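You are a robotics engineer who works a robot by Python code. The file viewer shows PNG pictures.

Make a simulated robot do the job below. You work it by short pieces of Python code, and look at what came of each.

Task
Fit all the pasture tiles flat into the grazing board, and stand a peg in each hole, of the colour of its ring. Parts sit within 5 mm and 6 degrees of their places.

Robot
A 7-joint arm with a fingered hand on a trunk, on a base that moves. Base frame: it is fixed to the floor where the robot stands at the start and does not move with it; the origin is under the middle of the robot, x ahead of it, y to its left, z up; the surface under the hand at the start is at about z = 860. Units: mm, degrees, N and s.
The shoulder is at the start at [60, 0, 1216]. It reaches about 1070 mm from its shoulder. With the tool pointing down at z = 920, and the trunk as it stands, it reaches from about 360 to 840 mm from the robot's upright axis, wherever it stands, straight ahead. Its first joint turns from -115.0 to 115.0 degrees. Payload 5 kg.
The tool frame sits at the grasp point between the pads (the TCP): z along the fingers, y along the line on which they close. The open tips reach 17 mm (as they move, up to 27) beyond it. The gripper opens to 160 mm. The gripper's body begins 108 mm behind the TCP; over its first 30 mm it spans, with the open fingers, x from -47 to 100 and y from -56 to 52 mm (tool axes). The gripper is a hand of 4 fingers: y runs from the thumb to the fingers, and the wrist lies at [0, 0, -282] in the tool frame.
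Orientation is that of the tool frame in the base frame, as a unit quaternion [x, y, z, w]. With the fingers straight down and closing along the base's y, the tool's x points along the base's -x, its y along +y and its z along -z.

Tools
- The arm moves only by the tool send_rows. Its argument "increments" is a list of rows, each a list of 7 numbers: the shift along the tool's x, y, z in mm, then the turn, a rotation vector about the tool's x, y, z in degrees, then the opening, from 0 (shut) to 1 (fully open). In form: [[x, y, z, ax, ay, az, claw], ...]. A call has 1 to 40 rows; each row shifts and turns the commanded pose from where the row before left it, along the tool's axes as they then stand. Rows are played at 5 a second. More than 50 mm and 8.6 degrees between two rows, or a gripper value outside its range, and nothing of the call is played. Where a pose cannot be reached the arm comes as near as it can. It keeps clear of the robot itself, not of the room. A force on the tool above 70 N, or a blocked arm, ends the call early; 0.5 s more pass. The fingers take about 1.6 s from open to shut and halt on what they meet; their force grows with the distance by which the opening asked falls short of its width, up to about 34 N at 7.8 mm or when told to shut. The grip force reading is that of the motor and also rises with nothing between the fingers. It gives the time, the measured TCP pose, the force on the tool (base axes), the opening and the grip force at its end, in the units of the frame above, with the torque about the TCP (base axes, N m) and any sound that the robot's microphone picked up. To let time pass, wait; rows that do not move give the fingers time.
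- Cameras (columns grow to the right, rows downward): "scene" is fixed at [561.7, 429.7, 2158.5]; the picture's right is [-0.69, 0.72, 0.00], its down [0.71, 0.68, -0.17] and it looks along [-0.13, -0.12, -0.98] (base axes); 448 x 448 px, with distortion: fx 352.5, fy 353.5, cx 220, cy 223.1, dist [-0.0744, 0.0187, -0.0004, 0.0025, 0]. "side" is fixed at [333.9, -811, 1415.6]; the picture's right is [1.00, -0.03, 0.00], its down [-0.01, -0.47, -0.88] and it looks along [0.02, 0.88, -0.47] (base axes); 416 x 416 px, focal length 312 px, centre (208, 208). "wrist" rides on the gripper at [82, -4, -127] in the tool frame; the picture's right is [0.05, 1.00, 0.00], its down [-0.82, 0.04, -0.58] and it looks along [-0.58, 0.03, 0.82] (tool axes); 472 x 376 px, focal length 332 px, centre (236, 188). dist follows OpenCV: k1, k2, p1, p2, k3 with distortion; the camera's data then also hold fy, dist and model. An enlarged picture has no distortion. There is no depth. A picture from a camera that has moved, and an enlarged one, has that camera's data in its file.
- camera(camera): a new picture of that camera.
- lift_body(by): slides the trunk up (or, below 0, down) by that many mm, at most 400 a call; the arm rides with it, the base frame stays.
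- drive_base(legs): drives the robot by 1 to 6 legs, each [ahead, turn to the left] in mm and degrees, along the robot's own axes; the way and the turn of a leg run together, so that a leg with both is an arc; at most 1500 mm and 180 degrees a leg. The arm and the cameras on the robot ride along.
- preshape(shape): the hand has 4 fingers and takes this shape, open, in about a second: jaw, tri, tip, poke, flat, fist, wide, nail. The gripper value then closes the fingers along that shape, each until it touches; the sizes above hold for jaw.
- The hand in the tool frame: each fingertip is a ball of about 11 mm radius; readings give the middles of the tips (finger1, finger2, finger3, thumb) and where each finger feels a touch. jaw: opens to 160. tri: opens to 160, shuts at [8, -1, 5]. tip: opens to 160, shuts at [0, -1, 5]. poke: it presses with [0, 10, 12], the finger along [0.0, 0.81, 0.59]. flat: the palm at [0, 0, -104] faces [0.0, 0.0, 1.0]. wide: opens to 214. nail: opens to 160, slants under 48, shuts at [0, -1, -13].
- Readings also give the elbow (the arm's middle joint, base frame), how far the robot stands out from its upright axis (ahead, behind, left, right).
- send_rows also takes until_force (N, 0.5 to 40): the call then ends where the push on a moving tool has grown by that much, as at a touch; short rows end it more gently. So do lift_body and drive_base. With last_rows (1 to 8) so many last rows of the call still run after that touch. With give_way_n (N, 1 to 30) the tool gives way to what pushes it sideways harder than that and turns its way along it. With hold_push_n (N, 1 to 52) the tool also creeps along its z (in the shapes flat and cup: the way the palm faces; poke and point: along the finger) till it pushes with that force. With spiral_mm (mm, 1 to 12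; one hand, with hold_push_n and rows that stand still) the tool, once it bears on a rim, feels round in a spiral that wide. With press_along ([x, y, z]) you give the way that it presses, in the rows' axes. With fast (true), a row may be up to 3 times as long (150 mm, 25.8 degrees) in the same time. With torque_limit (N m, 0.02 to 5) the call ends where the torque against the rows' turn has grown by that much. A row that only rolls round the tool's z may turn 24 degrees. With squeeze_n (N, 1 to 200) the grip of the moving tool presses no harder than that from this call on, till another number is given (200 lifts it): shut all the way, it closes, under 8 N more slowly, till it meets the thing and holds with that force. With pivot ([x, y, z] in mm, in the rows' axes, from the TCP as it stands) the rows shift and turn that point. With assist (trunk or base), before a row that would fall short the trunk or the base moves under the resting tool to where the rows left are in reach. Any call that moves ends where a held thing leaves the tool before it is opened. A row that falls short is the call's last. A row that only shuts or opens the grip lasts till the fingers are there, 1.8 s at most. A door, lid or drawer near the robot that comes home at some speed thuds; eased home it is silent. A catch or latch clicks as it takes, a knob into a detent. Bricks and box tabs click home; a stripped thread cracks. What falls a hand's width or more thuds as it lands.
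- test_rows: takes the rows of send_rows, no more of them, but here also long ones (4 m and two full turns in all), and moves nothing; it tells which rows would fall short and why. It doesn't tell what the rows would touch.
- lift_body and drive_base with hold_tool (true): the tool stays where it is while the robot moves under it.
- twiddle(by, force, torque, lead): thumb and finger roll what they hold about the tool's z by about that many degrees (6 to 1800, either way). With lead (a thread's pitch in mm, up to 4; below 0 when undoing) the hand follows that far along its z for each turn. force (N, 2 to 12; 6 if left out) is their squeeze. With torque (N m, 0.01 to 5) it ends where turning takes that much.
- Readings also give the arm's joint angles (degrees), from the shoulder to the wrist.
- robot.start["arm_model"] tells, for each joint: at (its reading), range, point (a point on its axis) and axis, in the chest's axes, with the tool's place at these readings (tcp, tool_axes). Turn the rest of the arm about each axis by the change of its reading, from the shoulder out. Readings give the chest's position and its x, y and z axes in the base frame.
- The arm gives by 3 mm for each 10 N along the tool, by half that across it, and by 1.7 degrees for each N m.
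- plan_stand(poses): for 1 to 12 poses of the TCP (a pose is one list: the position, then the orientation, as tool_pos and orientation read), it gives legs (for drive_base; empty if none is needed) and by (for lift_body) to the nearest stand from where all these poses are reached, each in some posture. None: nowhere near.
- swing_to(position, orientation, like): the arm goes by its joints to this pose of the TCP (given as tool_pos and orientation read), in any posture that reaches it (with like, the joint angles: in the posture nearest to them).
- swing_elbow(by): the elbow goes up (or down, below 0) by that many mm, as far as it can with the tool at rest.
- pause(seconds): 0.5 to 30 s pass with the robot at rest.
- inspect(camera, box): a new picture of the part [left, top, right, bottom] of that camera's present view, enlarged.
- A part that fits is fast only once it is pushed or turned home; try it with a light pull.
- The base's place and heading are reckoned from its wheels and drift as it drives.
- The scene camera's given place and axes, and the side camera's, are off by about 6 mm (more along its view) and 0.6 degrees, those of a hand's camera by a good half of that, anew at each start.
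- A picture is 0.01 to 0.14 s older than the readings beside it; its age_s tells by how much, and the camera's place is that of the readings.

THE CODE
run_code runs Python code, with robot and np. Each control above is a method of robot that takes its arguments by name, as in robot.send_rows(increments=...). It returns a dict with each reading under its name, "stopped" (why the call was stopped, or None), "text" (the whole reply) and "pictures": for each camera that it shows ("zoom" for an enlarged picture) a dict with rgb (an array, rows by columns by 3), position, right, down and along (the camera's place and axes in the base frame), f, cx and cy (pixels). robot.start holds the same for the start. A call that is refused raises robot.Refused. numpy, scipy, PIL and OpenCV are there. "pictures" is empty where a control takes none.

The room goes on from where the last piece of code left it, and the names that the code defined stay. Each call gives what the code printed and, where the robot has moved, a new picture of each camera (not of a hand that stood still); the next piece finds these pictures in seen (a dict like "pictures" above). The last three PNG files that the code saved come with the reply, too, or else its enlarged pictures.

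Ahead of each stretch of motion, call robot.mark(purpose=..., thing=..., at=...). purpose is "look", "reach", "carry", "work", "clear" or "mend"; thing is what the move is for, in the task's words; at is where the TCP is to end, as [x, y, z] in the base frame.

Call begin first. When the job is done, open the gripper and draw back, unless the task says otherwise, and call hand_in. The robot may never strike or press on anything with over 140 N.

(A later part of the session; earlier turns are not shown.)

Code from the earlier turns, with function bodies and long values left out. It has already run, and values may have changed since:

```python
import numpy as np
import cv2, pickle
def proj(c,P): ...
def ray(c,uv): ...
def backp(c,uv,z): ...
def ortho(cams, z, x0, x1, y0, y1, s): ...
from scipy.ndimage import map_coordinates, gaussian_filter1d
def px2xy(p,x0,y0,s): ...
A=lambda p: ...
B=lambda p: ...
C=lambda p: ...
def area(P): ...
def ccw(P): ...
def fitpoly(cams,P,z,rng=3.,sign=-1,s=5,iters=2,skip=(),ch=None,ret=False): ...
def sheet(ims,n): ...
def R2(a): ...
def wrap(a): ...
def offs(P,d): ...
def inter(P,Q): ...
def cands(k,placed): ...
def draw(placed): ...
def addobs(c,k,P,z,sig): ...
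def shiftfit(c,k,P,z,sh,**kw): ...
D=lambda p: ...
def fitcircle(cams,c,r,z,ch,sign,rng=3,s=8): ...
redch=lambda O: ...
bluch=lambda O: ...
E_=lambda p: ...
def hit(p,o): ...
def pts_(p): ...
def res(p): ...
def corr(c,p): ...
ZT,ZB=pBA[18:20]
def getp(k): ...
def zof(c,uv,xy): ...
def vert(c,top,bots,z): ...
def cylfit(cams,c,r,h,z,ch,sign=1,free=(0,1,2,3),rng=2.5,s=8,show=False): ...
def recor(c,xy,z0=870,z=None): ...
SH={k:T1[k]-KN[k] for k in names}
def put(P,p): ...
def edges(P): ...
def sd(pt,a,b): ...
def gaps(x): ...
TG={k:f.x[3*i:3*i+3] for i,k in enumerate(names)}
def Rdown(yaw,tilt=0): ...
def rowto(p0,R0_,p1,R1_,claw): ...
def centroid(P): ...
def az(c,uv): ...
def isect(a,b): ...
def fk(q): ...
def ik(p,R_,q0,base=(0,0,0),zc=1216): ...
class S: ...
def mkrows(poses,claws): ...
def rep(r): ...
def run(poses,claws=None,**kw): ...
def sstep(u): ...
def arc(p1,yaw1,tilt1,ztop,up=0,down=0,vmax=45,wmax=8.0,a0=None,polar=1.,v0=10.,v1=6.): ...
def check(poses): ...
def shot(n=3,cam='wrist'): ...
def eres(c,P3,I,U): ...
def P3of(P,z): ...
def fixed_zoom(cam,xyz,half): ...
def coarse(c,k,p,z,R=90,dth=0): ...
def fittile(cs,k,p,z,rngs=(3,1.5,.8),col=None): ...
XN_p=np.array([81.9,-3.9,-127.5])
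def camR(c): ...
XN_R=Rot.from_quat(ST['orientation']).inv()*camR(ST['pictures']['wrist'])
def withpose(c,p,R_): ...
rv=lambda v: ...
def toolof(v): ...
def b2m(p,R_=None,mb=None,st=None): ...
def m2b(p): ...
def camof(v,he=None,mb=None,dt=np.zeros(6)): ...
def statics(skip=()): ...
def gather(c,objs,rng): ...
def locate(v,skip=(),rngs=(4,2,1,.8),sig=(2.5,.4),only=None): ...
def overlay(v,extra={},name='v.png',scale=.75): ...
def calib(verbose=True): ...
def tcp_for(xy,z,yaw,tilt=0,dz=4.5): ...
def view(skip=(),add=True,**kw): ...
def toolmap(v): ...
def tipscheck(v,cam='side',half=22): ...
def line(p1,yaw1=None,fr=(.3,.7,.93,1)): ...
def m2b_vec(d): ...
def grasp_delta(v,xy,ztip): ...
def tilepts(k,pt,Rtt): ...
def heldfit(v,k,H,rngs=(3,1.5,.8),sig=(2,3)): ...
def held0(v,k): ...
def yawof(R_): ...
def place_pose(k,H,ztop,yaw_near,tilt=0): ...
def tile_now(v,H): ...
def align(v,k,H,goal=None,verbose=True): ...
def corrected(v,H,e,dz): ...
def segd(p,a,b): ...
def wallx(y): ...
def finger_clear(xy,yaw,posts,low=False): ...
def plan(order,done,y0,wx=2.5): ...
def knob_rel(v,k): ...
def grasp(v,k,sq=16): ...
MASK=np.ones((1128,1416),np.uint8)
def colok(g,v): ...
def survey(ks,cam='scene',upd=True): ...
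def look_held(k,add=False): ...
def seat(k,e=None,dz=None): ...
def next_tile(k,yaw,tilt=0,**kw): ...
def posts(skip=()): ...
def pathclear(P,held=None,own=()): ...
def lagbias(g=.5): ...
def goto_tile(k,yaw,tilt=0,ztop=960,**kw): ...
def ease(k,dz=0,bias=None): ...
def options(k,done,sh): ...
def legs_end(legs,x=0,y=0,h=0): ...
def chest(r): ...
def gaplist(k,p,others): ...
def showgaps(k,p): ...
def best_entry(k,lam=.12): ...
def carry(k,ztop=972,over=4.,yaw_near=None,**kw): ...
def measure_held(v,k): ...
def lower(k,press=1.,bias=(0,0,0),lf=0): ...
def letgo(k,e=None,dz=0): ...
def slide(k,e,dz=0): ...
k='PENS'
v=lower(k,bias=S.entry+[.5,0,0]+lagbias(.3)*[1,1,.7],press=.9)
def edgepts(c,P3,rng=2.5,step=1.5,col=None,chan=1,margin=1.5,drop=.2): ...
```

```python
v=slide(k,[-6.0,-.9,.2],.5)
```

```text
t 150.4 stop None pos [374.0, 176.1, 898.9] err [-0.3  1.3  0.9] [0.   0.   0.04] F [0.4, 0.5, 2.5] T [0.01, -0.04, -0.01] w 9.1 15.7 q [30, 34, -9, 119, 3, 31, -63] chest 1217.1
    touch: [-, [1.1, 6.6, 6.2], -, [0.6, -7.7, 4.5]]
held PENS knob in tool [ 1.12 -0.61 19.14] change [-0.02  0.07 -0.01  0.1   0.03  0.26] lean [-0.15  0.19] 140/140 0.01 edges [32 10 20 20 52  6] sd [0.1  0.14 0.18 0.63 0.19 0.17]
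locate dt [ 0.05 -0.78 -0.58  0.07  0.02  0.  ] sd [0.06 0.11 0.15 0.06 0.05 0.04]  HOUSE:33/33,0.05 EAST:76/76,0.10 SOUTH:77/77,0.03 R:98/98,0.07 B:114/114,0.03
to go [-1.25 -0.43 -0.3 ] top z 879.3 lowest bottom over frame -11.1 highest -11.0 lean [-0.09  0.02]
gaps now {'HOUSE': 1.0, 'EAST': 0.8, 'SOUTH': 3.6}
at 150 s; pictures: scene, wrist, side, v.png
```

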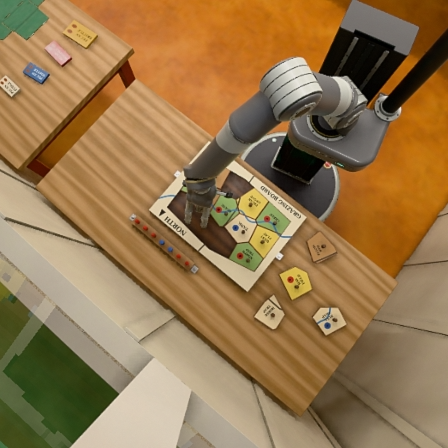

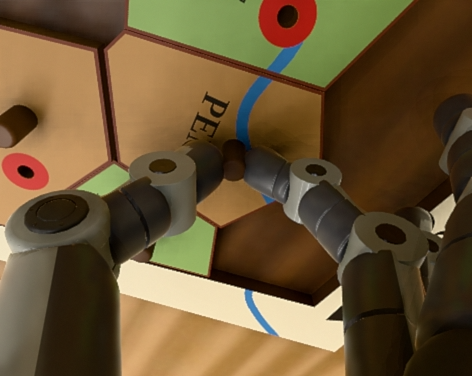

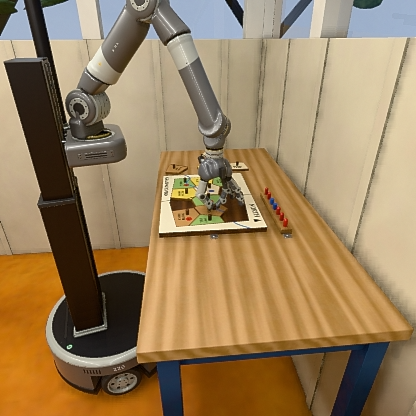

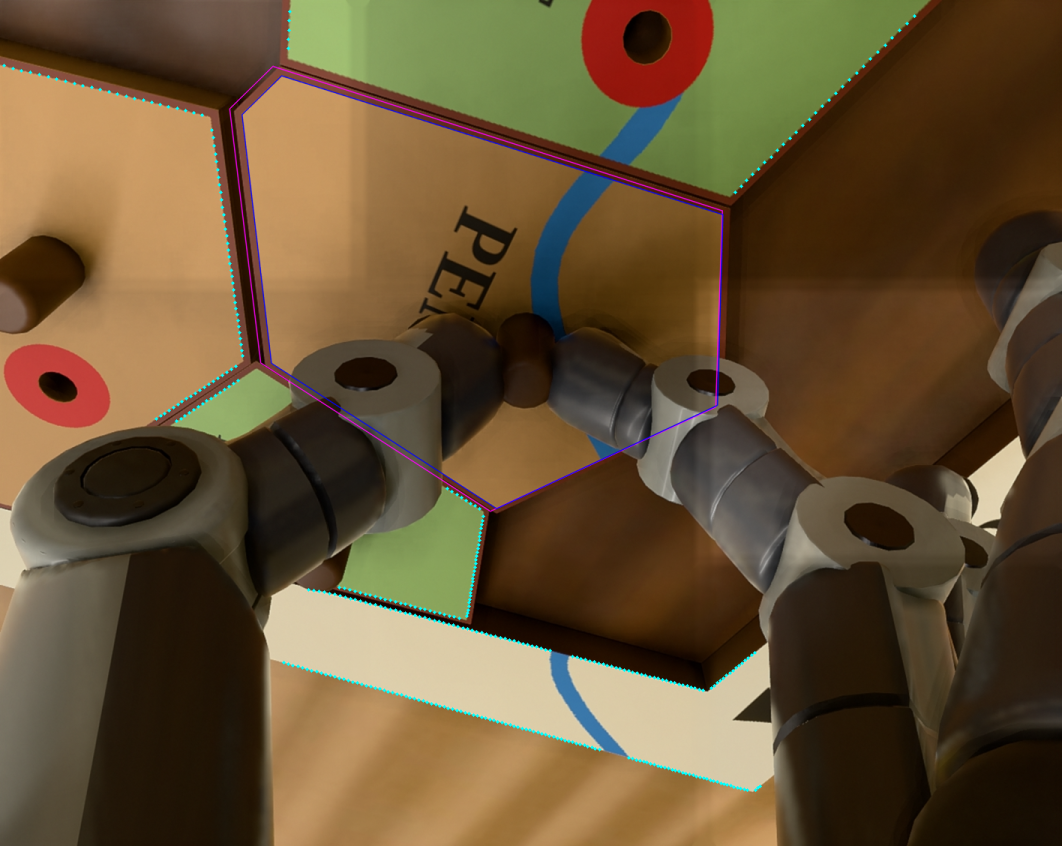

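```python
letgo(k,np.array([-1.5,-.5,-.1]),.4)
k='OAK';v=next_tile(k,-40,ztop=955,polar=0.6)
survey(['EAST','HOUSE','SOUTH'])
```

```text
t 152.1 stop None pos [373.5, 174.9, 900.4] err [0.7 0.6 2. ] [-0.06 -0.1  -0.05] F [1.9, -0.7, -0.7] T [0.03, -0.05, -0.01] w 17.0 0.1 q [30, 34, -9, 120, 3, 31, -63] chest 1217.0
  OAK moved [0. 0. 0.]  0.93 0.06
room {'outer': (38.9, 8), 'tips': (33.1, 0)}
17 rows: every row is in reach
t 156.0 stop None pos [197.3, 612.0, 911.6] err [-0.3  1.2 -0.7] [ 0.    0.   -0.35] F [0.2, -0.3, -0.1] T [0.03, 0.01, -0.01] w 21.7 0.0 q [-30, 26, -1, 133, -5, 24, -9] chest 1217.1
  PENS moved [-0.73 -0.75  0.51] off place [-0.38 -0.63  0.75] 0.92 0.07
  OAK moved [-0.02 -0.01  0.01]  0.51 0.06
locate dt [ 1.2   0.35 -0.55  0.16 -0.05  0.08] sd [0.07 0.07 0.13 0.04 0.03 0.02]  WEST:153/153,0.04 NORTH:58/58,0.05 CREEK:36/36,0.06 OAK:144/144,0.02 TANK:19/19,0.02 HAY:64/64,0.05 R:114/114,0.04 B:137/137,0.02
cam-based tool - cmd [-1.38 -0.49 -0.16] [ 0.01 -0.05 -0.53]
knob in tool [ 0.51 -0.87 39.58]
  EAST moved [-0.3  -1.07  0.44] off place [-0.83  0.5   0.81] 0.97 0.04
  HOUSE moved [-0.    0.01 -0.  ] off place [ 0.36 -0.26  0.49] 0.82 0.08
  SOUTH moved [-0.01  0.    0.01] off place [-0.71 -0.59 -0.09] 0.97 0.05
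at 156 s; pictures: scene, wrist, side, v.png
```

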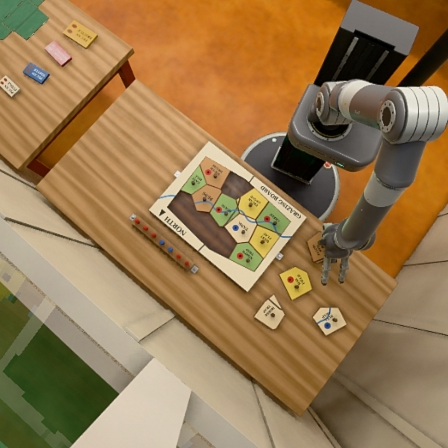

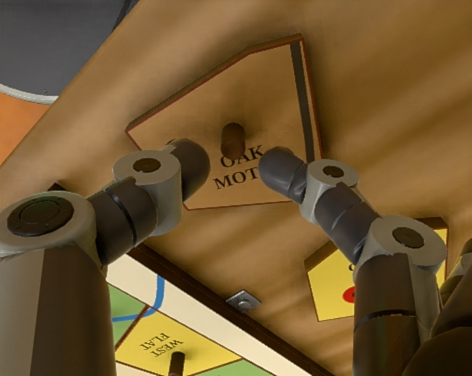

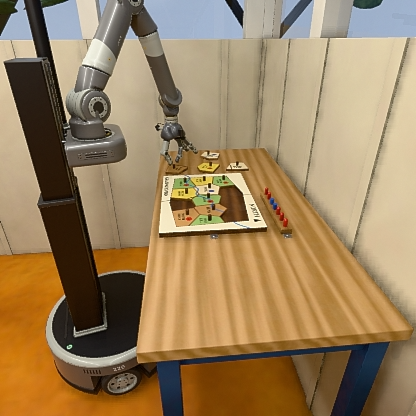

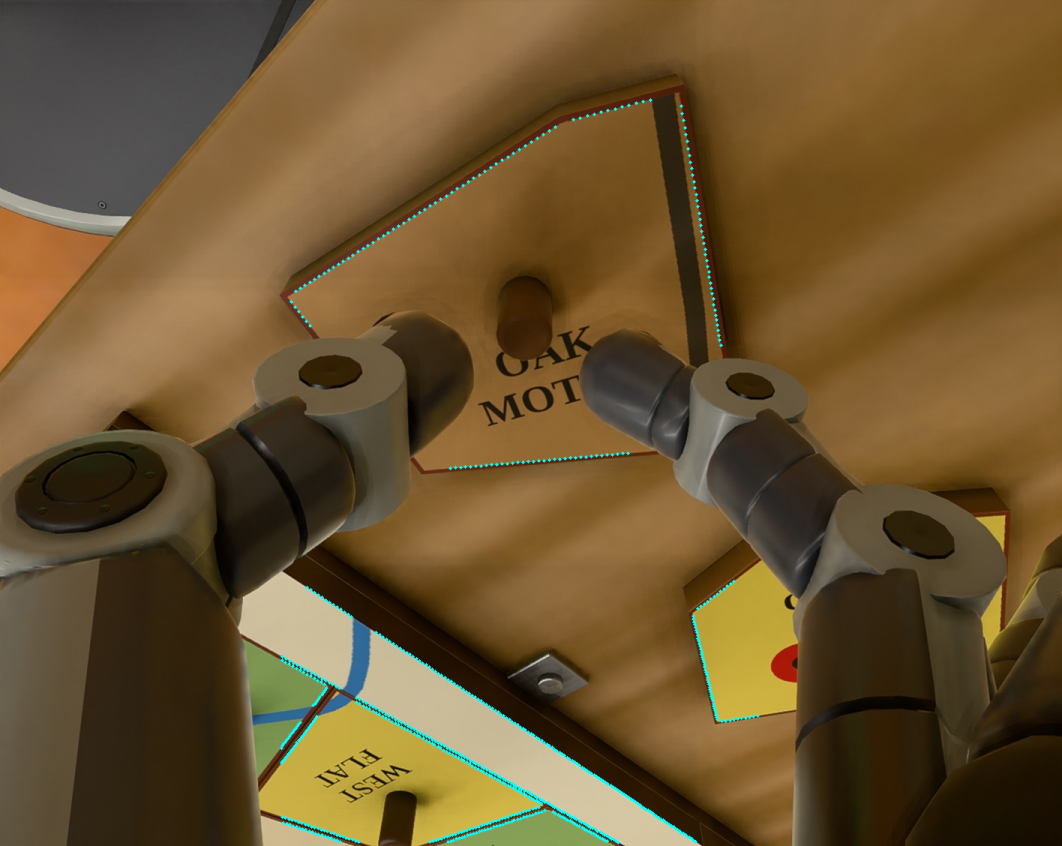

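```python
calib();locate(v);S.entry=best_entry(k,lam=.06)
v=grasp(v,k)
if S.last['grip_force']>10 and abs(S.H[0][0])<3: v=carry(k,polar=0,ztop=960)
```

```text
he [ 0.48  0.18 -0.28  0.08 -0.21 -0.34] [0.15 0.17 0.96 0.03 0.03 0.03]
mb {0: array([ 0.83, -0.48, -1.01, -0.02, -0.03, -0.11]), 1: array([ 2.4 , -0.89, -0.9 , -0.01,  0.05, -0.38])} [0.15 0.13 0.96 0.02 0.03 0.02 0.25 0.2  0.98 0.03 0.04 0.03] cost 73.9
locate dt [ 0.96  0.29 -0.37  0.11 -0.04  0.06] sd [0.07 0.07 0.13 0.04 0.03 0.02]  WEST:153/153,0.04 NORTH:57/57,0.05 CREEK:36/36,0.06 OAK:144/144,0.02 TANK:19/19,0.02 HAY:64/64,0.05 R:114/114,0.04 B:137/137,0.02
entry offset [-0.23 -0.47 -0.01] gaps {'NORTH': 1.2, 'HOUSE': 1.1, 'TANK': 1.7, 'R': 1.2} nominal {'NORTH': 0.8, 'HOUSE': 1.6, 'TANK': 1.8, 'R': 1.0}
delta [  0.19   0.19 -19.28]
t 158.6 stop None pos [196.8, 612.3, 891.5] err [-1.   1.4 -1.5] [ 0.    0.   -0.35] F [-0.2, -0.1, -0.7] T [0.0, 0.0, 0.0] w 8.6 16.5 q [-30, 29, 0, 132, -4, 21, -8] chest 1217.1
    touch: [-, [1.4, 5.9, 6.7], -, [1.4, -5.8, 4.0]]
locate dt [-0.68 -0.47 -1.06  0.38 -0.21 -0.16] sd [0.12 0.16 0.53 0.34 0.36 0.15]  OAK:136/136,0.06
cam-based tool - cmd [ 0.08 -0.49 -0.98] [ 0.05 -0.07 -0.53]
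held OAK knob in tool [ 0.96 -0.4  18.86] change [ 0.03  0.05  0.07  0.7  -0.23  0.21] lean [0.33 1.17] 136/136 0.02 edges [40  0 34 12 50] sd [0.35 0.35 1.33 0.43 1.03 0.25]
room {'outer': (26.0, 25), 'tile': (23.6, 21), 'tips': (42.1, 15)}
26 rows: every row is in reach
t 164.4 stop None pos [451.7, 331.6, 914.5] err [ 0.2  0.7 -0.2] [-0.24 -0.08  0.1 ] F [0.1, -0.1, -0.2] T [0.0, -0.03, -0.03] w 8.8 16.4 q [-13, 44, -38, 110, 28, 47, 64] chest 1216.5
    touch: [-, [1.7, 6.0, 6.0], -, [0.9, -5.2, 4.4]]
held OAK knob in tool [ 1.18 -0.67 19.14] change [ 0.21 -0.27  0.28  1.67  0.68  0.06] lean [-0.36  2.83] 126/126 0.02 edges [37  0 35 13 41] sd [0.36 0.36 1.36 0.45 1.02 0.24]
locate dt [ 0.36 -0.91 -0.17 -0.02 -0.08 -0.02] sd [0.05 0.09 0.12 0.03 0.03 0.02]  WEST:119/119,0.03 PECAN:131/131,0.07 NORTH:56/56,0.05 CREEK:152/152,0.04 HOUSE:60/60,0.03 TANK:134/134,0.03 R:207/207,0.05 B:60/60,0.03
to go [-0.23  0.57  0.11] top z 894.3 lowest bottom over frame 1.1 highest 6.5 lean [-1.35 -2.23]
gaps now {'NORTH': 1.3, 'HOUSE': 1.4, 'TANK': 2.0, 'R': 0.8}
at 164 s; pictures: scene, wrist, side, v.png
```

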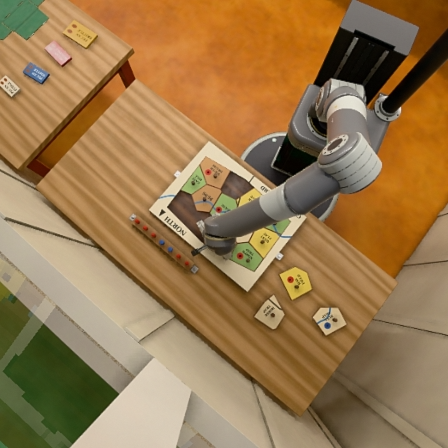

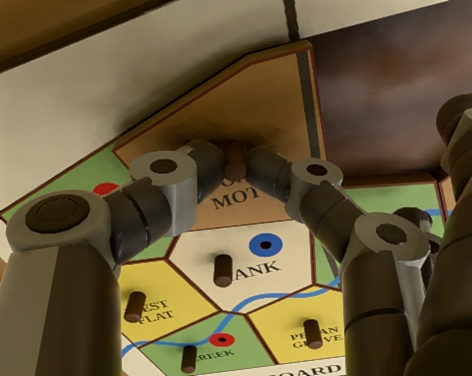

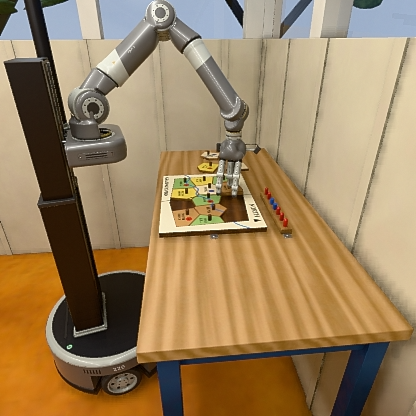

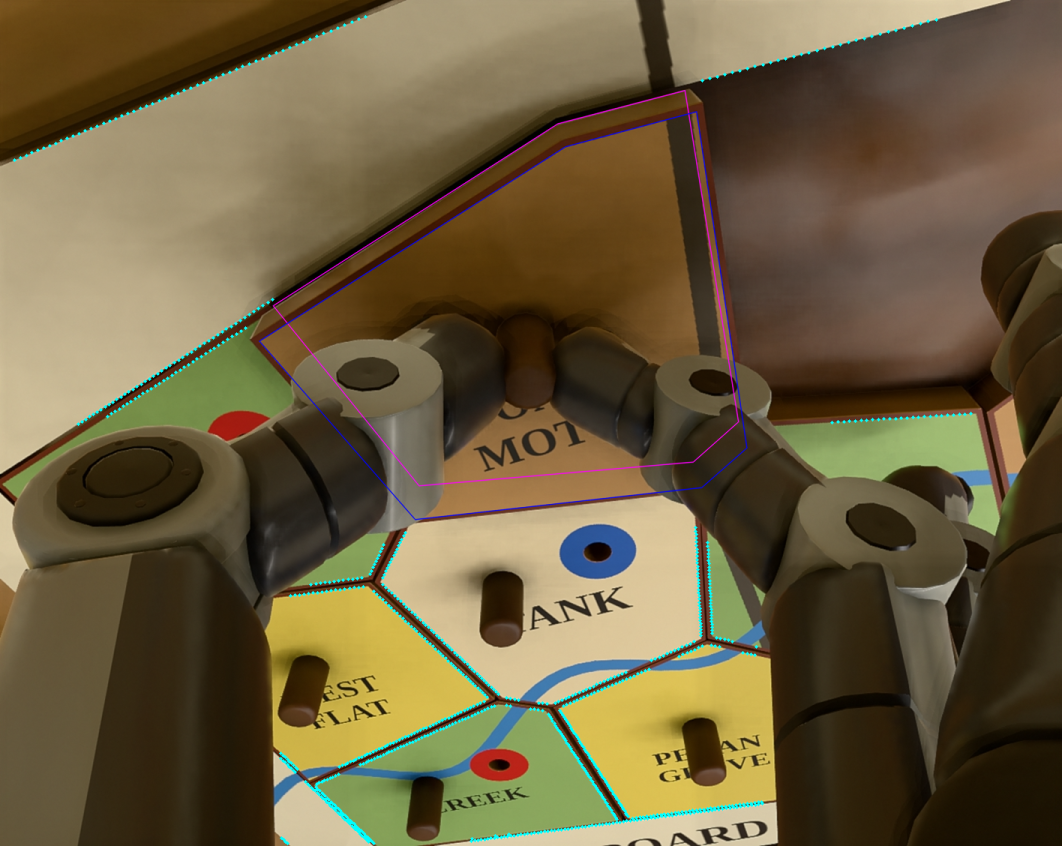

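```python
MASKH=np.ones((1128,1416),np.uint8)
for pl in ([(0,500),(20,448),(100,420),(230,428),(286,398),(285,365),(330,335),(400,331),(430,308),(480,310),(512,345),(508,410),(450,465),(448,510),(390,540),(282,600),(282,846),(0,846)],
 [(546,350),(580,322),(620,324),(660,352),(720,349),(778,375),(778,420),(830,475),(880,470),(900,460),(975,462),(965,330),(972,240),(1020,205),(1062,205),(1062,846),(762,846),(753,600),(678,505),(633,490),(630,455),(548,405)]):
    cv2.fillPoly(MASKH,[np.int32(np.array(pl)/.75)],0)
def measure_held(v,k):
    v['mask']=MASKH;S.H=heldfit(v,k,S.H)
    m=MASKH.copy();c=withpose(v,XN_p+S.he[:3],rv(S.he[3:])*XN_R);Q=offs(SH[k],2.6)
    pts=np.vstack([S.H[0]+S.H[1].apply(np.c_[Q,np.full(len(Q),z)]) for z in(0,-11)]);cv2.fillConvexPoly(m,cv2.convexHull(np.int32(proj(c,pts))),0)
    v['mask']=m;locate(v,[k]);v['mask']=None
    S.e,S.zt,V3=align(v,k,S.H);print('gaps now',showgaps(k,TG[k]-S.e))
    overlay(v,{'goal':(P3of(put(offs(SH[k],1),TG[k]),ZB),(255,0,255)),'held':(V3,(0,0,255))})
measure_held(v,k)
b=S.entry+lagbias(.3)*[1,1,.5]
if np.abs((S.e+b)[:2]).max()<1.2: v=lower(k,bias=b,lf=4,press=.8)
```

```text
held OAK knob in tool [ 1.22 -0.71 18.99] change [ 0.04 -0.04 -0.14  0.05  0.09  0.  ] lean [-0.45  2.88] 131/131 0.02 edges [37  0 35 13 41  5] sd [0.11 0.12 0.37 0.44 0.36 0.2 ]
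locate dt [ 0.36 -0.91 -0.18 -0.02 -0.08 -0.02] sd [0.05 0.09 0.12 0.03 0.03 0.02]  WEST:117/117,0.03 PECAN:130/130,0.07 NORTH:56/56,0.05 CREEK:152/152,0.04 HOUSE:66/66,0.03 TANK:133/133,0.03 R:207/207,0.05 B:59/59,0.03
to go [-0.28  0.55  0.1 ] top z 894.4 lowest bottom over frame 1.1 highest 6.7 lean [-1.45 -2.25]
gaps now {'NORTH': 1.3, 'HOUSE': 1.4, 'TANK': 2.1, 'R': 0.8}
lag [-0.03  0.73] 0.09
correction [-0.62  0.14  0.13]
t 166.3 stop None pos [450.9, 329.8, 899.8] err [ 0.  -1.2  0.5] [-0.24 -0.08 -0.03] F [0.2, -0.2, 0.0] T [-0.03, -0.01, -0.03] w 8.8 15.8 q [-12, 45, -37, 110, 30, 46, 64] chest 1216.5
    touch: [-, [0.8, 6.2, 5.5], -, [0.7, -5.9, 3.7]]
held OAK knob in tool [ 0.96 -0.38 18.88] change [-0.25  0.33 -0.11 -1.32 -1.05  0.4 ] lean [0.58 1.56] 132/132 0.02 edges [40  0 35 12 40  5] sd [0.11 0.12 0.37 0.42 0.37 0.19]
locate dt [ 0.55 -0.99  0.12  0.12  0.02  0.04] sd [0.05 0.09 0.12 0.04 0.04 0.03]  WEST:111/111,0.02 PECAN:96/96,0.06 NORTH:72/72,0.24 CREEK:122/122,0.04 HOUSE:66/66,0.06 TANK:179/179,0.03 R:85/85,0.05 B:51/51,0.02
to go [0.37 0.83 0.56] top z 880.3 lowest bottom over frame -11.1 highest -8.8 lean [ 0.03 -1.33]
gaps now {'NORTH': 1.2, 'HOUSE': 0.7, 'TANK': 1.2, 'R': 1.2}
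at 166 s; pictures: scene, wrist, side, v.png
```

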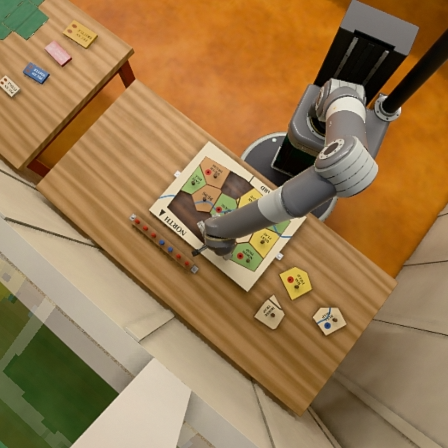

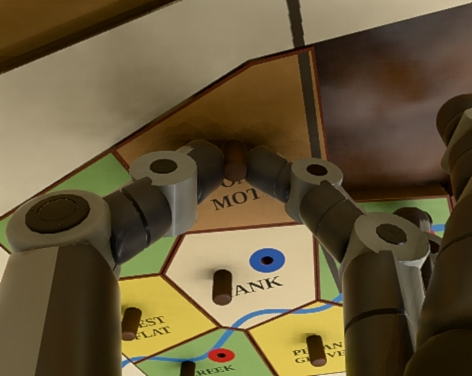

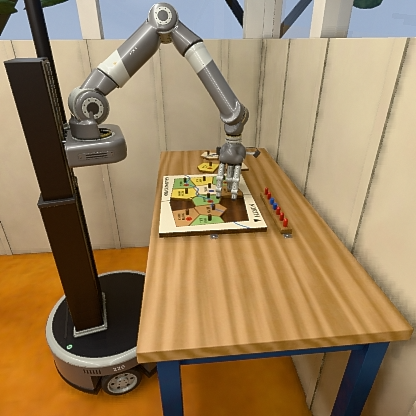

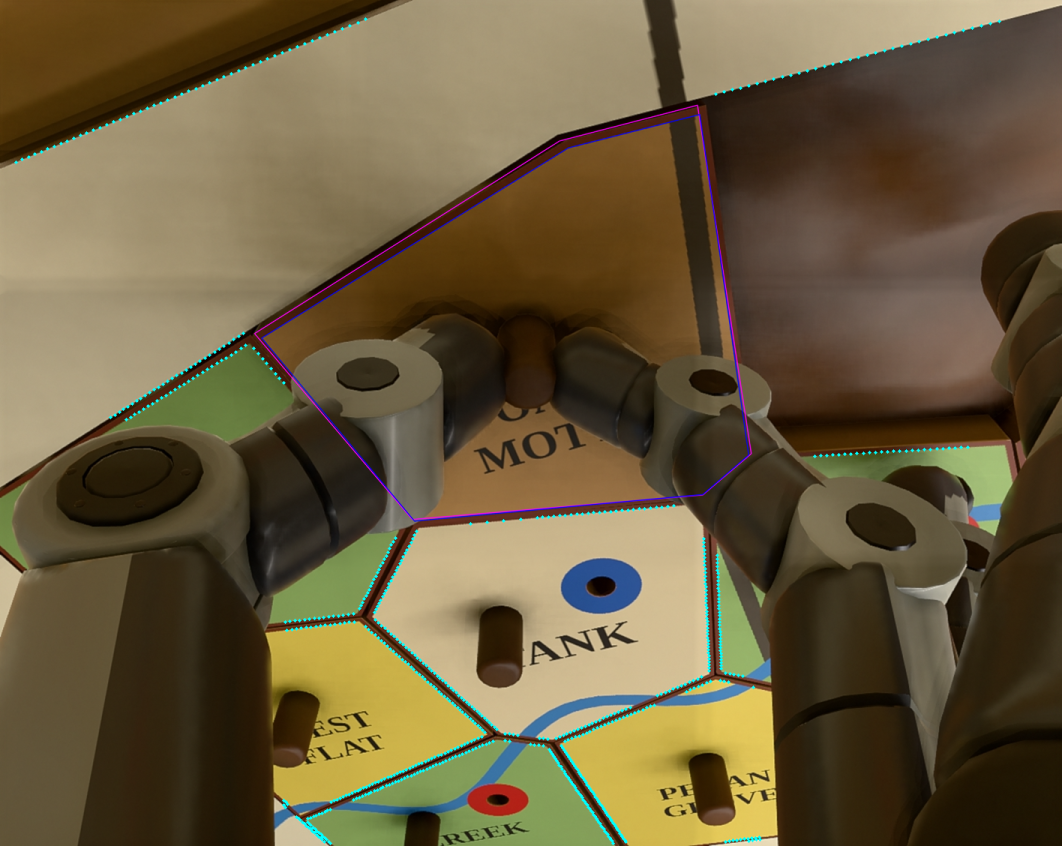

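```python
letgo(k,np.array([.2,2.0,.4]),-.8)
k='BULL';v=next_tile(k,-130,ztop=955,polar=0)
survey(['NORTH','TANK','HOUSE'])
```

```text
t 168.0 stop None pos [450.9, 333.4, 898.0] err [-0.2  0.4 -0.5] [-0.26 -0.19  0.02] F [0.1, -0.5, 0.1] T [-0.01, 0.0, 0.0] w 17.9 0.1 q [-12, 45, -37, 110, 30, 45, 64] chest 1216.5
  BULL moved [-0.  0.  0.]  0.93 0.06
room {'outer': (24.3, 0), 'tips': (36.9, 5)}
17 rows: every row is in reach
t 172.0 stop None pos [367.5, 812.6, 912.0] err [ 1.5  1.2 -0.7] [-0.31 -0.15 -0.2 ] F [-1.0, -0.2, 0.2] T [0.02, 0.01, 0.01] w 21.4 0.1 q [-45, 54, -23, 80, 8, 59, 58] chest 1217.1
  OAK moved [-0.49  0.32  0.36] off place [-0.75  0.69  0.04] 0.93 0.05
  BULL moved [ 0.03  0.01 -0.04]  0.4 0.09
locate dt [ 0.53 -1.36  0.47  0.01 -0.06 -0.  ] sd [0.22 0.11 0.19 0.08 0.25 0.03]  HAY:81/81,0.03 BULL:142/142,0.03
cam-based tool - cmd [ 1.65  0.93 -0.12] [-0.26 -0.27 -0.3 ]
knob in tool [-0.47 -3.22 40.63]
  NORTH moved [-0.09  0.55 -0.42] off place [-0.15 -0.27 -0.17] 0.97 0.05
  TANK moved [-0.  0.  0.] off place [-0.47 -0.69  0.09] 0.92 0.06
  HOUSE moved [-0.15 -0.2  -0.16] off place [ 0.21 -0.46  0.33] 0.82 0.08
at 172 s; pictures: scene, wrist, side, v.png
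```

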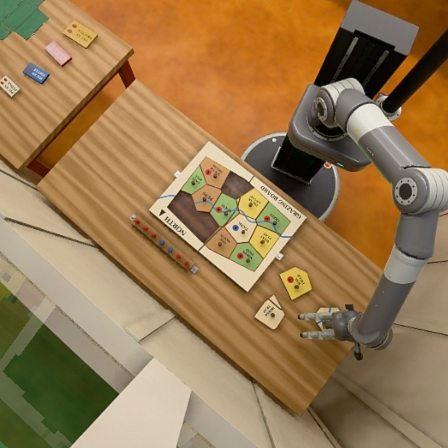

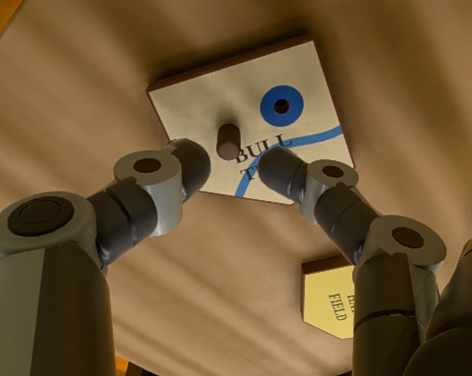

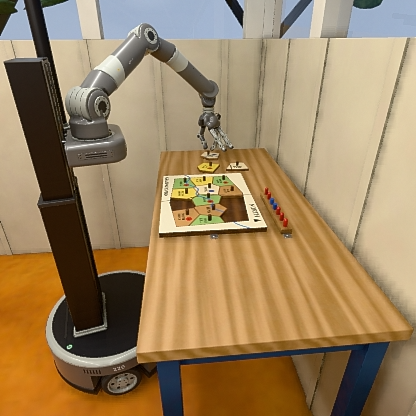

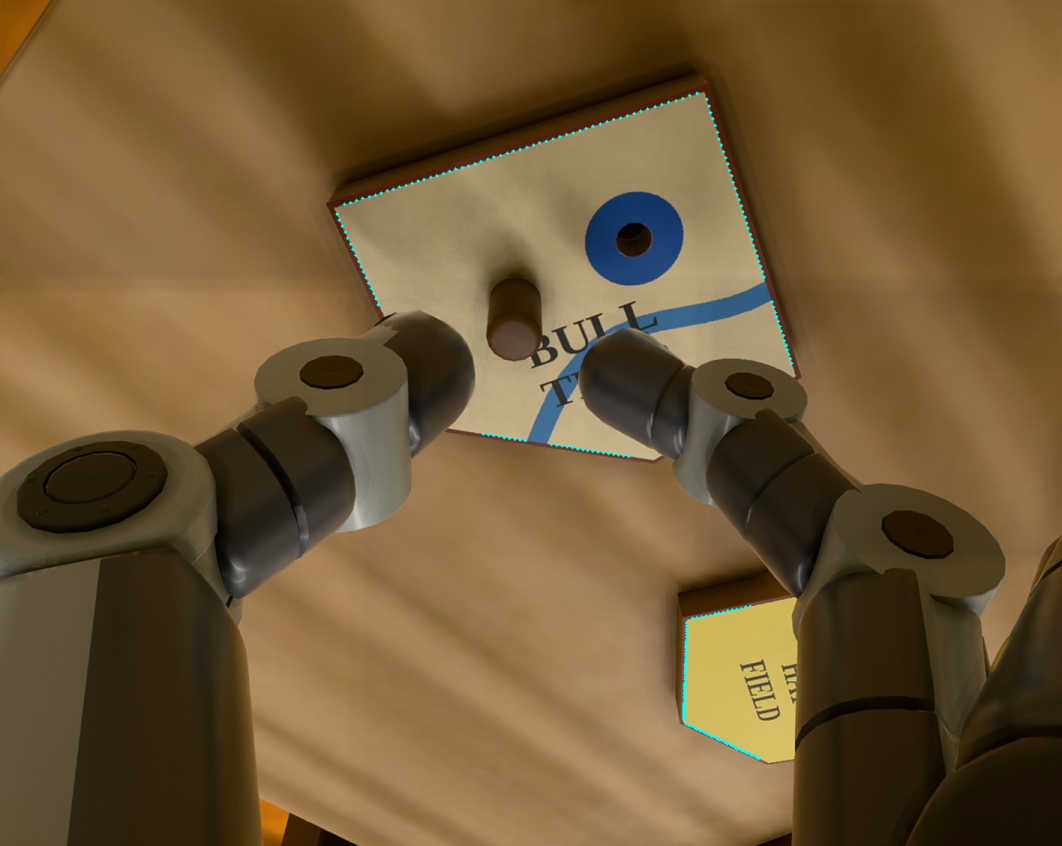

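```python
calib();locate(v);S.entry=best_entry(k,lam=.06)
v=grasp(v,k)
if S.last['grip_force']>10 and abs(S.H[0][0])<3: v=carry(k,polar=0,ztop=965)
```

```text
he [ 0.5   0.33 -0.27  0.09 -0.2  -0.35] [0.13 0.15 0.96 0.03 0.03 0.03]
mb {0: array([ 0.82, -0.49, -0.97, -0.02, -0.03, -0.11]), 1: array([ 2.44, -1.21, -0.88, -0.  ,  0.04, -0.39])} [0.15 0.13 0.96 0.02 0.03 0.02 0.22 0.16 0.98 0.03 0.03 0.03] cost 79.5
locate dt [ 0.28 -0.98  0.41 -0.01 -0.04 -0.  ] sd [0.22 0.11 0.19 0.08 0.25 0.03]  HAY:81/81,0.03 BULL:142/142,0.03
entry offset [-0.19  0.22  0.11] gaps {'EAST': 1.8, 'R': 1.1, 'PENS': 1.0} nominal {'EAST': 1.8, 'R': 1.0, 'PENS': 1.2}
delta [ -2.06   0.39 -20.37]
t 175.0 stop None pos [364.4, 812.4, 891.8] err [ 0.4  0.6 -0.5] [-0.31 -0.15 -0.2 ] F [-0.3, 0.3, 0.3] T [0.01, 0.0, 0.01] w 10.2 15.9 q [-45, 56, -22, 80, 9, 57, 58] chest 1217.1
    touch: [-, [0.6, 5.8, 5.9], -, [1.0, -5.8, 3.4]]
locate dt [-0.16 -0.52 -0.33 -0.11 -0.44 -0.32] sd [0.16 0.11 0.2  0.2  0.31 0.12]  BULL:146/146,0.06
cam-based tool - cmd [ 1.42  0.85 -0.25] [-0.19 -0.17 -0.36]
held BULL knob in tool [ 0.7  -0.31 19.45] change [ 0.02  0.11  0.02  0.6  -0.25  0.1 ] lean [0.39 1.23] 143/143 0.02 edges [ 0 42 54 12 35] sd [0.1  0.1  0.21 0.42 0.23 0.14]
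room {'outer': (29.0, 21), 'tile': (29.7, 17), 'tips': (47.0, 12)}
22 rows: every row is in reach
t 179.9 stop None pos [449.4, 148.2, 916.6] err [-3.4  0.4  1.4] [-0.25 -0.07 -0.  ] F [0.0, -0.1, -1.0] T [0.01, 0.0, 0.02] w 10.3 16.5 q [8, 46, -38, 104, 27, 51, 48] chest 1217.1
    touch: [-, [-1.0, 5.5, 5.5], -, [-0.7, -5.6, 4.3]]
held BULL knob in tool [ 1.16 -0.75 19.39] change [ 0.46 -0.44 -0.06  2.09  0.36  0.34] lean [0.01 3.32] 154/154 0.02 edges [ 5 47 55 14 33] sd [0.1  0.09 0.2  0.27 0.2  0.12]
locate dt [ 0.33 -0.29 -0.11  0.11 -0.02  0.03] sd [0.05 0.09 0.11 0.04 0.03 0.03]  PECAN:58/58,0.05 HOUSE:102/102,0.07 EAST:65/65,0.08 OAK:6/6,0.01 PENS:125/125,0.04 SOUTH:134/134,0.06 R:171/171,0.07 B:79/79,0.13
to go [1.63 0.37 0.37] top z 896.7 lowest bottom over frame 2.3 highest 8.7 lean [-1.3  -2.74]
gaps now {'EAST': -0.1, 'R': 0.8, 'PENS': -0.4}
at 180 s; pictures: scene, wrist, side, v.png
```

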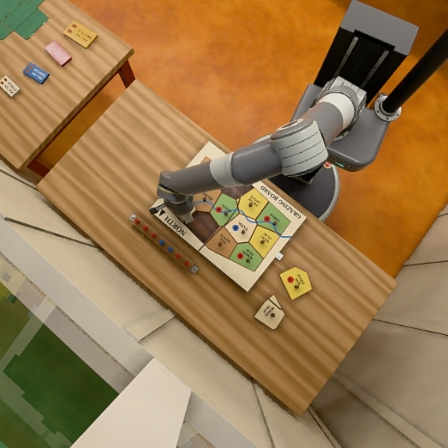

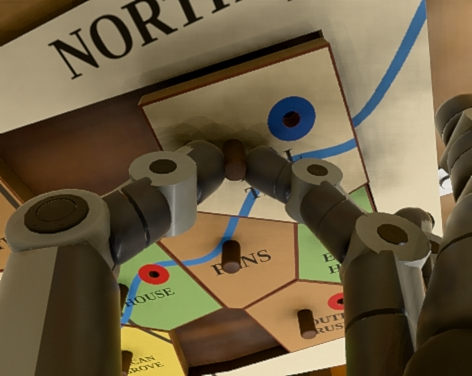

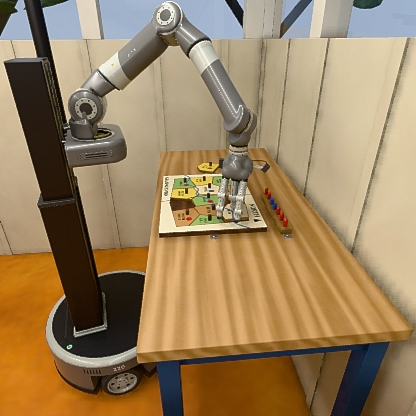

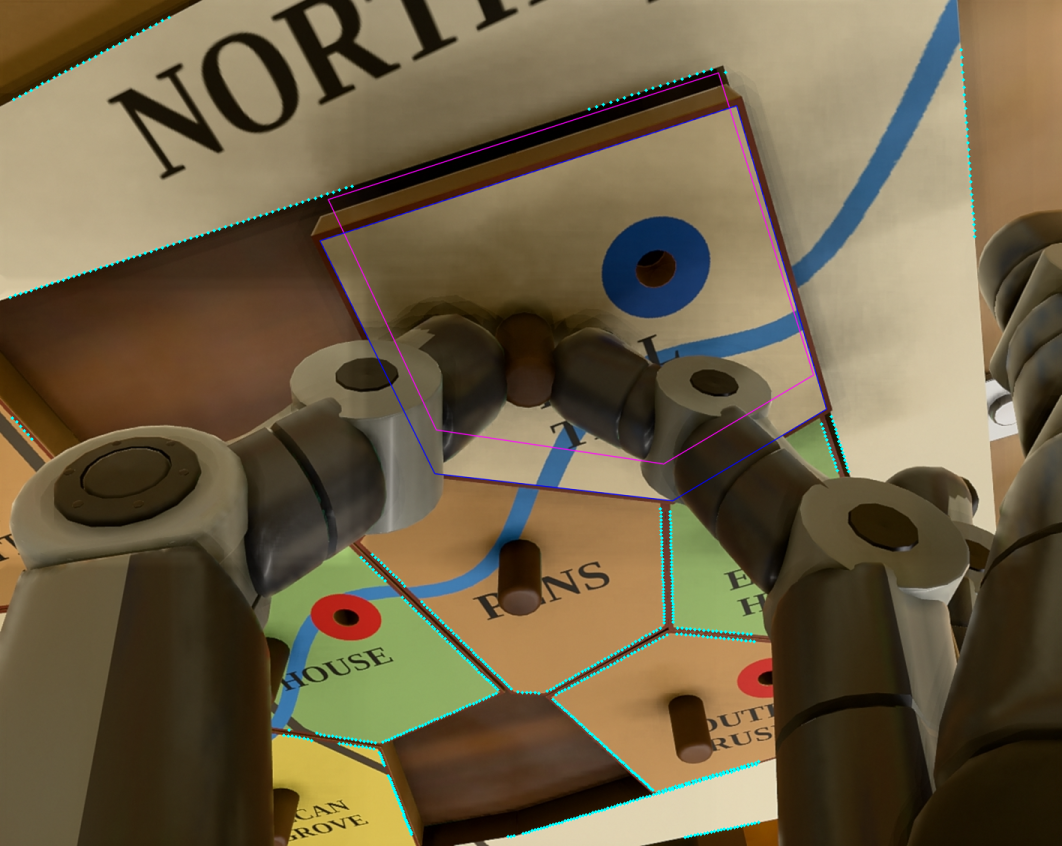

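```python
v=ease(k,-1.,S.entry+lagbias(.2)*[1,1,0])
```

```text
lag [-2.93 -0.05] 0.03
t 180.4 stop None pos [452.0, 148.0, 914.1] err [-1.7 -0.4 -0.1] [-0.27 -0.18 -0.49] F [-0.2, -0.2, -0.3] T [-0.01, -0.01, -0.02] w 10.3 16.3 q [8, 47, -38, 104, 27, 51, 48] chest 1217.1
    touch: [-, [0.3, 5.6, 5.0], -, [-1.0, -5.9, 4.5]]
held BULL knob in tool [ 1.16 -0.75 19.39] change [-0.    0.   -0.    0.02 -0.02  0.01] lean [0.03 3.34] 154/154 0.02 edges [ 5 47 55 14 33] sd [0.1  0.09 0.2  0.27 0.2  0.12]
locate dt [ 1.11 -0.35  0.97  0.1  -0.16 -0.03] sd [0.06 0.09 0.11 0.04 0.03 0.03]  PECAN:59/59,0.05 HOUSE:102/102,0.07 EAST:67/67,0.07 OAK:6/6,0.01 PENS:128/128,0.03 SOUTH:130/130,0.05 R:154/154,0.07 B:78/78,0.13
to go [ 0.5  -0.81  0.39] top z 895.2 lowest bottom over frame 0.8 highest 7.2 lean [-1.33 -2.72]
gaps now {'EAST': 1.3, 'R': 1.3, 'PENS': 0.0}
at 180 s; pictures: scene, wrist, side, v.png
```

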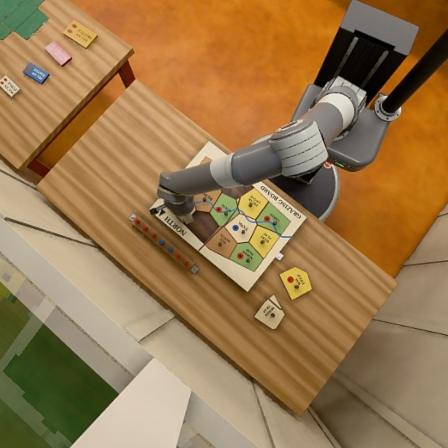

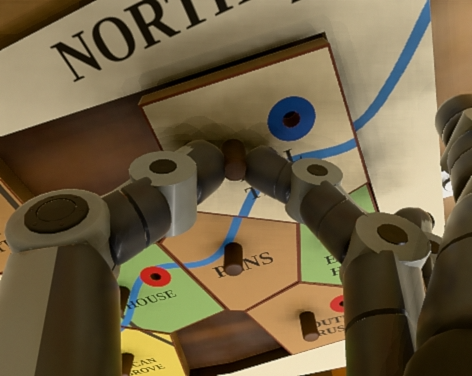

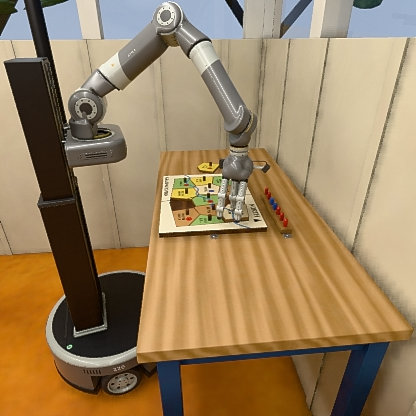

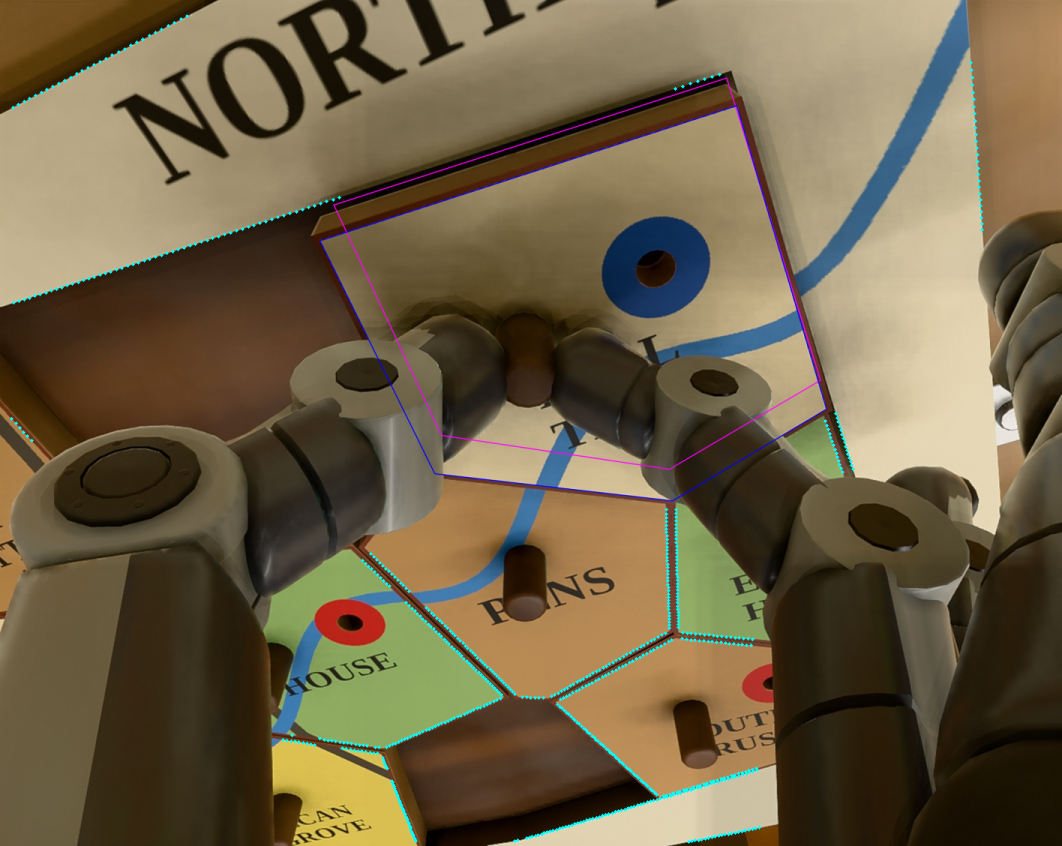

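```python
lagbias()
v=lower(k,bias=S.entry+[-.35,-.15,-.2],lf=2,press=1.0)
```

```text
lag [-2.31 -0.08] -0.43
correction [-0.09 -0.84  0.31]
t 182.4 stop None pos [452.7, 147.7, 898.7] err [-0.9  0.1  0.8] [-0.38 -0.16 -0.21] F [-0.4, 0.7, 1.5] T [-0.03, -0.01, 0.01] w 10.3 15.9 q [8, 49, -38, 104, 29, 50, 47] chest 1217.2
    touch: [-, [0.5, 6.0, 6.2], -, [-0.5, -5.9, 3.3]]
held BULL knob in tool [ 1.1  -0.08 19.2 ] change [-0.06  0.67 -0.19 -2.9  -0.13  0.4 ] lean [0.15 0.44] 156/156 0.02 edges [ 5 47 55 15 34] sd [0.1  0.09 0.2  0.27 0.21 0.12]
locate dt [ 1.04  0.39 -0.09  0.03 -0.11  0.09] sd [0.06 0.09 0.11 0.05 0.03 0.04]  PECAN:33/33,0.05 HOUSE:112/112,0.06 EAST:72/72,0.05 PENS:184/184,0.04 SOUTH:129/129,0.04 R:90/90,0.06 B:44/44,0.14
to go [0.23 0.52 0.3 ] top z 879.4 lowest bottom over frame -11.0 highest -10.9 lean [-0.06  0.  ]
gaps now {'EAST': 1.2, 'R': 0.5, 'PENS': 1.0}
at 182 s; pictures: scene, wrist, side, v.png
```

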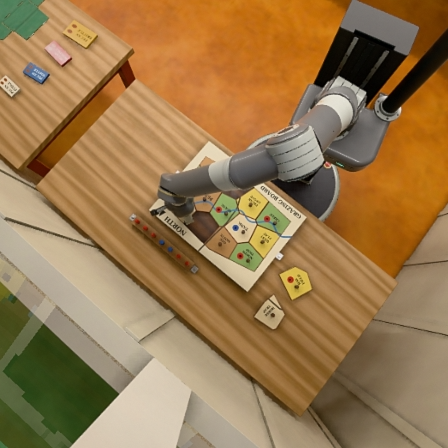

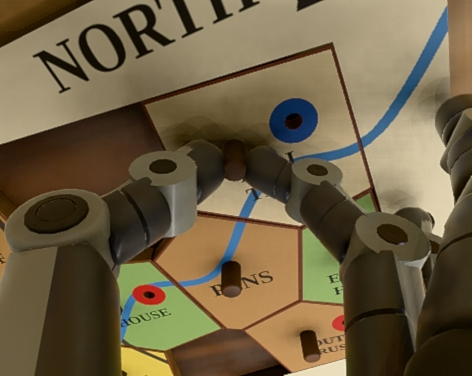

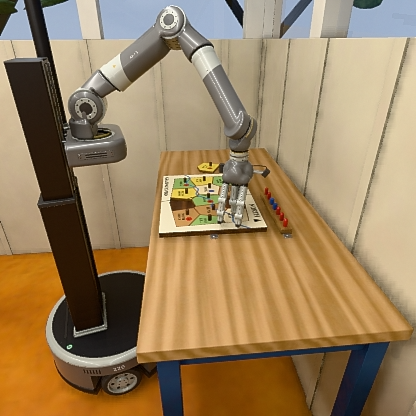

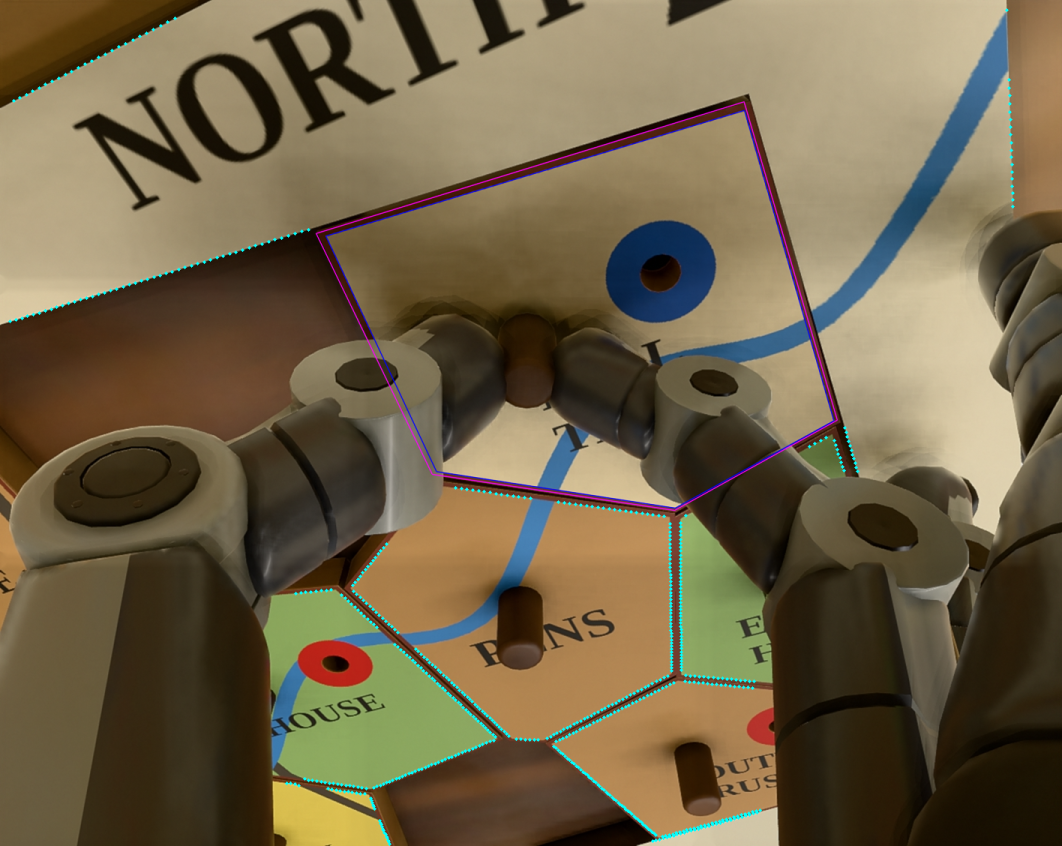

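```python
letgo(k)
k='HORSE';v=next_tile(k,-145,ztop=958,polar=0)
survey(['PECAN','SOUTH','PENS','HOUSE'])
```

```text
t 183.7 stop None pos [452.7, 147.5, 898.3] err [-0.9 -0.1  0.4] [-0.27 -0.18 -0.21] F [-0.5, 0.4, -0.1] T [-0.03, -0.03, 0.03] w 18.4 0.0 q [8, 49, -38, 104, 30, 50, 47] chest 1217.2
  HORSE moved [-0. -0.  0.]  0.93 0.04
room {'outer': (29.9, 0), 'tips': (41.0, 6)}
18 rows: every row is in reach
t 187.6 stop None pos [504.5, 639.4, 912.4] err [-0.2 -0.3 -0.3] [ 0.11  0.03 -0.31] F [0.5, 0.1, 0.9] T [0.02, -0.05, 0.02] w 23.3 0.0 q [-27, 54, -26, 81, 11, 60, 51] chest 1217.2
  BULL moved [ 0.03  0.02 -0.01] off place [-0.2  -0.5  -0.31] 0.93 0.05
  HORSE moved [ 0.01 -0.01 -0.02]  0.34 0.07
locate dt [ 0.52  0.71 -0.46  0.   -0.09  0.11] sd [0.07 0.06 0.13 0.04 0.04 0.02]  WEST:101/101,0.05 NORTH:43/43,0.02 HAY:102/102,0.02 HORSE:156/156,0.02 R:92/92,0.02 B:124/124,0.01
cam-based tool - cmd [-1.14 -0.87  1.61] [-0.11  0.   -0.42]
knob in tool [ 1.22 -0.87 41.45]
  PECAN moved [ 0.02  0.01 -0.  ] off place [-0.26 -0.38 -0.02] 0.86 0.05
  SOUTH moved [-0.  0.  0.] off place [-0.71 -0.59 -0.09] 0.97 0.06
  PENS moved [-0.12  0.04 -0.08] off place [-0.5  -0.59  0.66] 0.92 0.07
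  HOUSE moved [-0. -0. -0.] off place [ 0.21 -0.46  0.33] 0.83 0.08
at 188 s; pictures: scene, wrist, side, v.png
```

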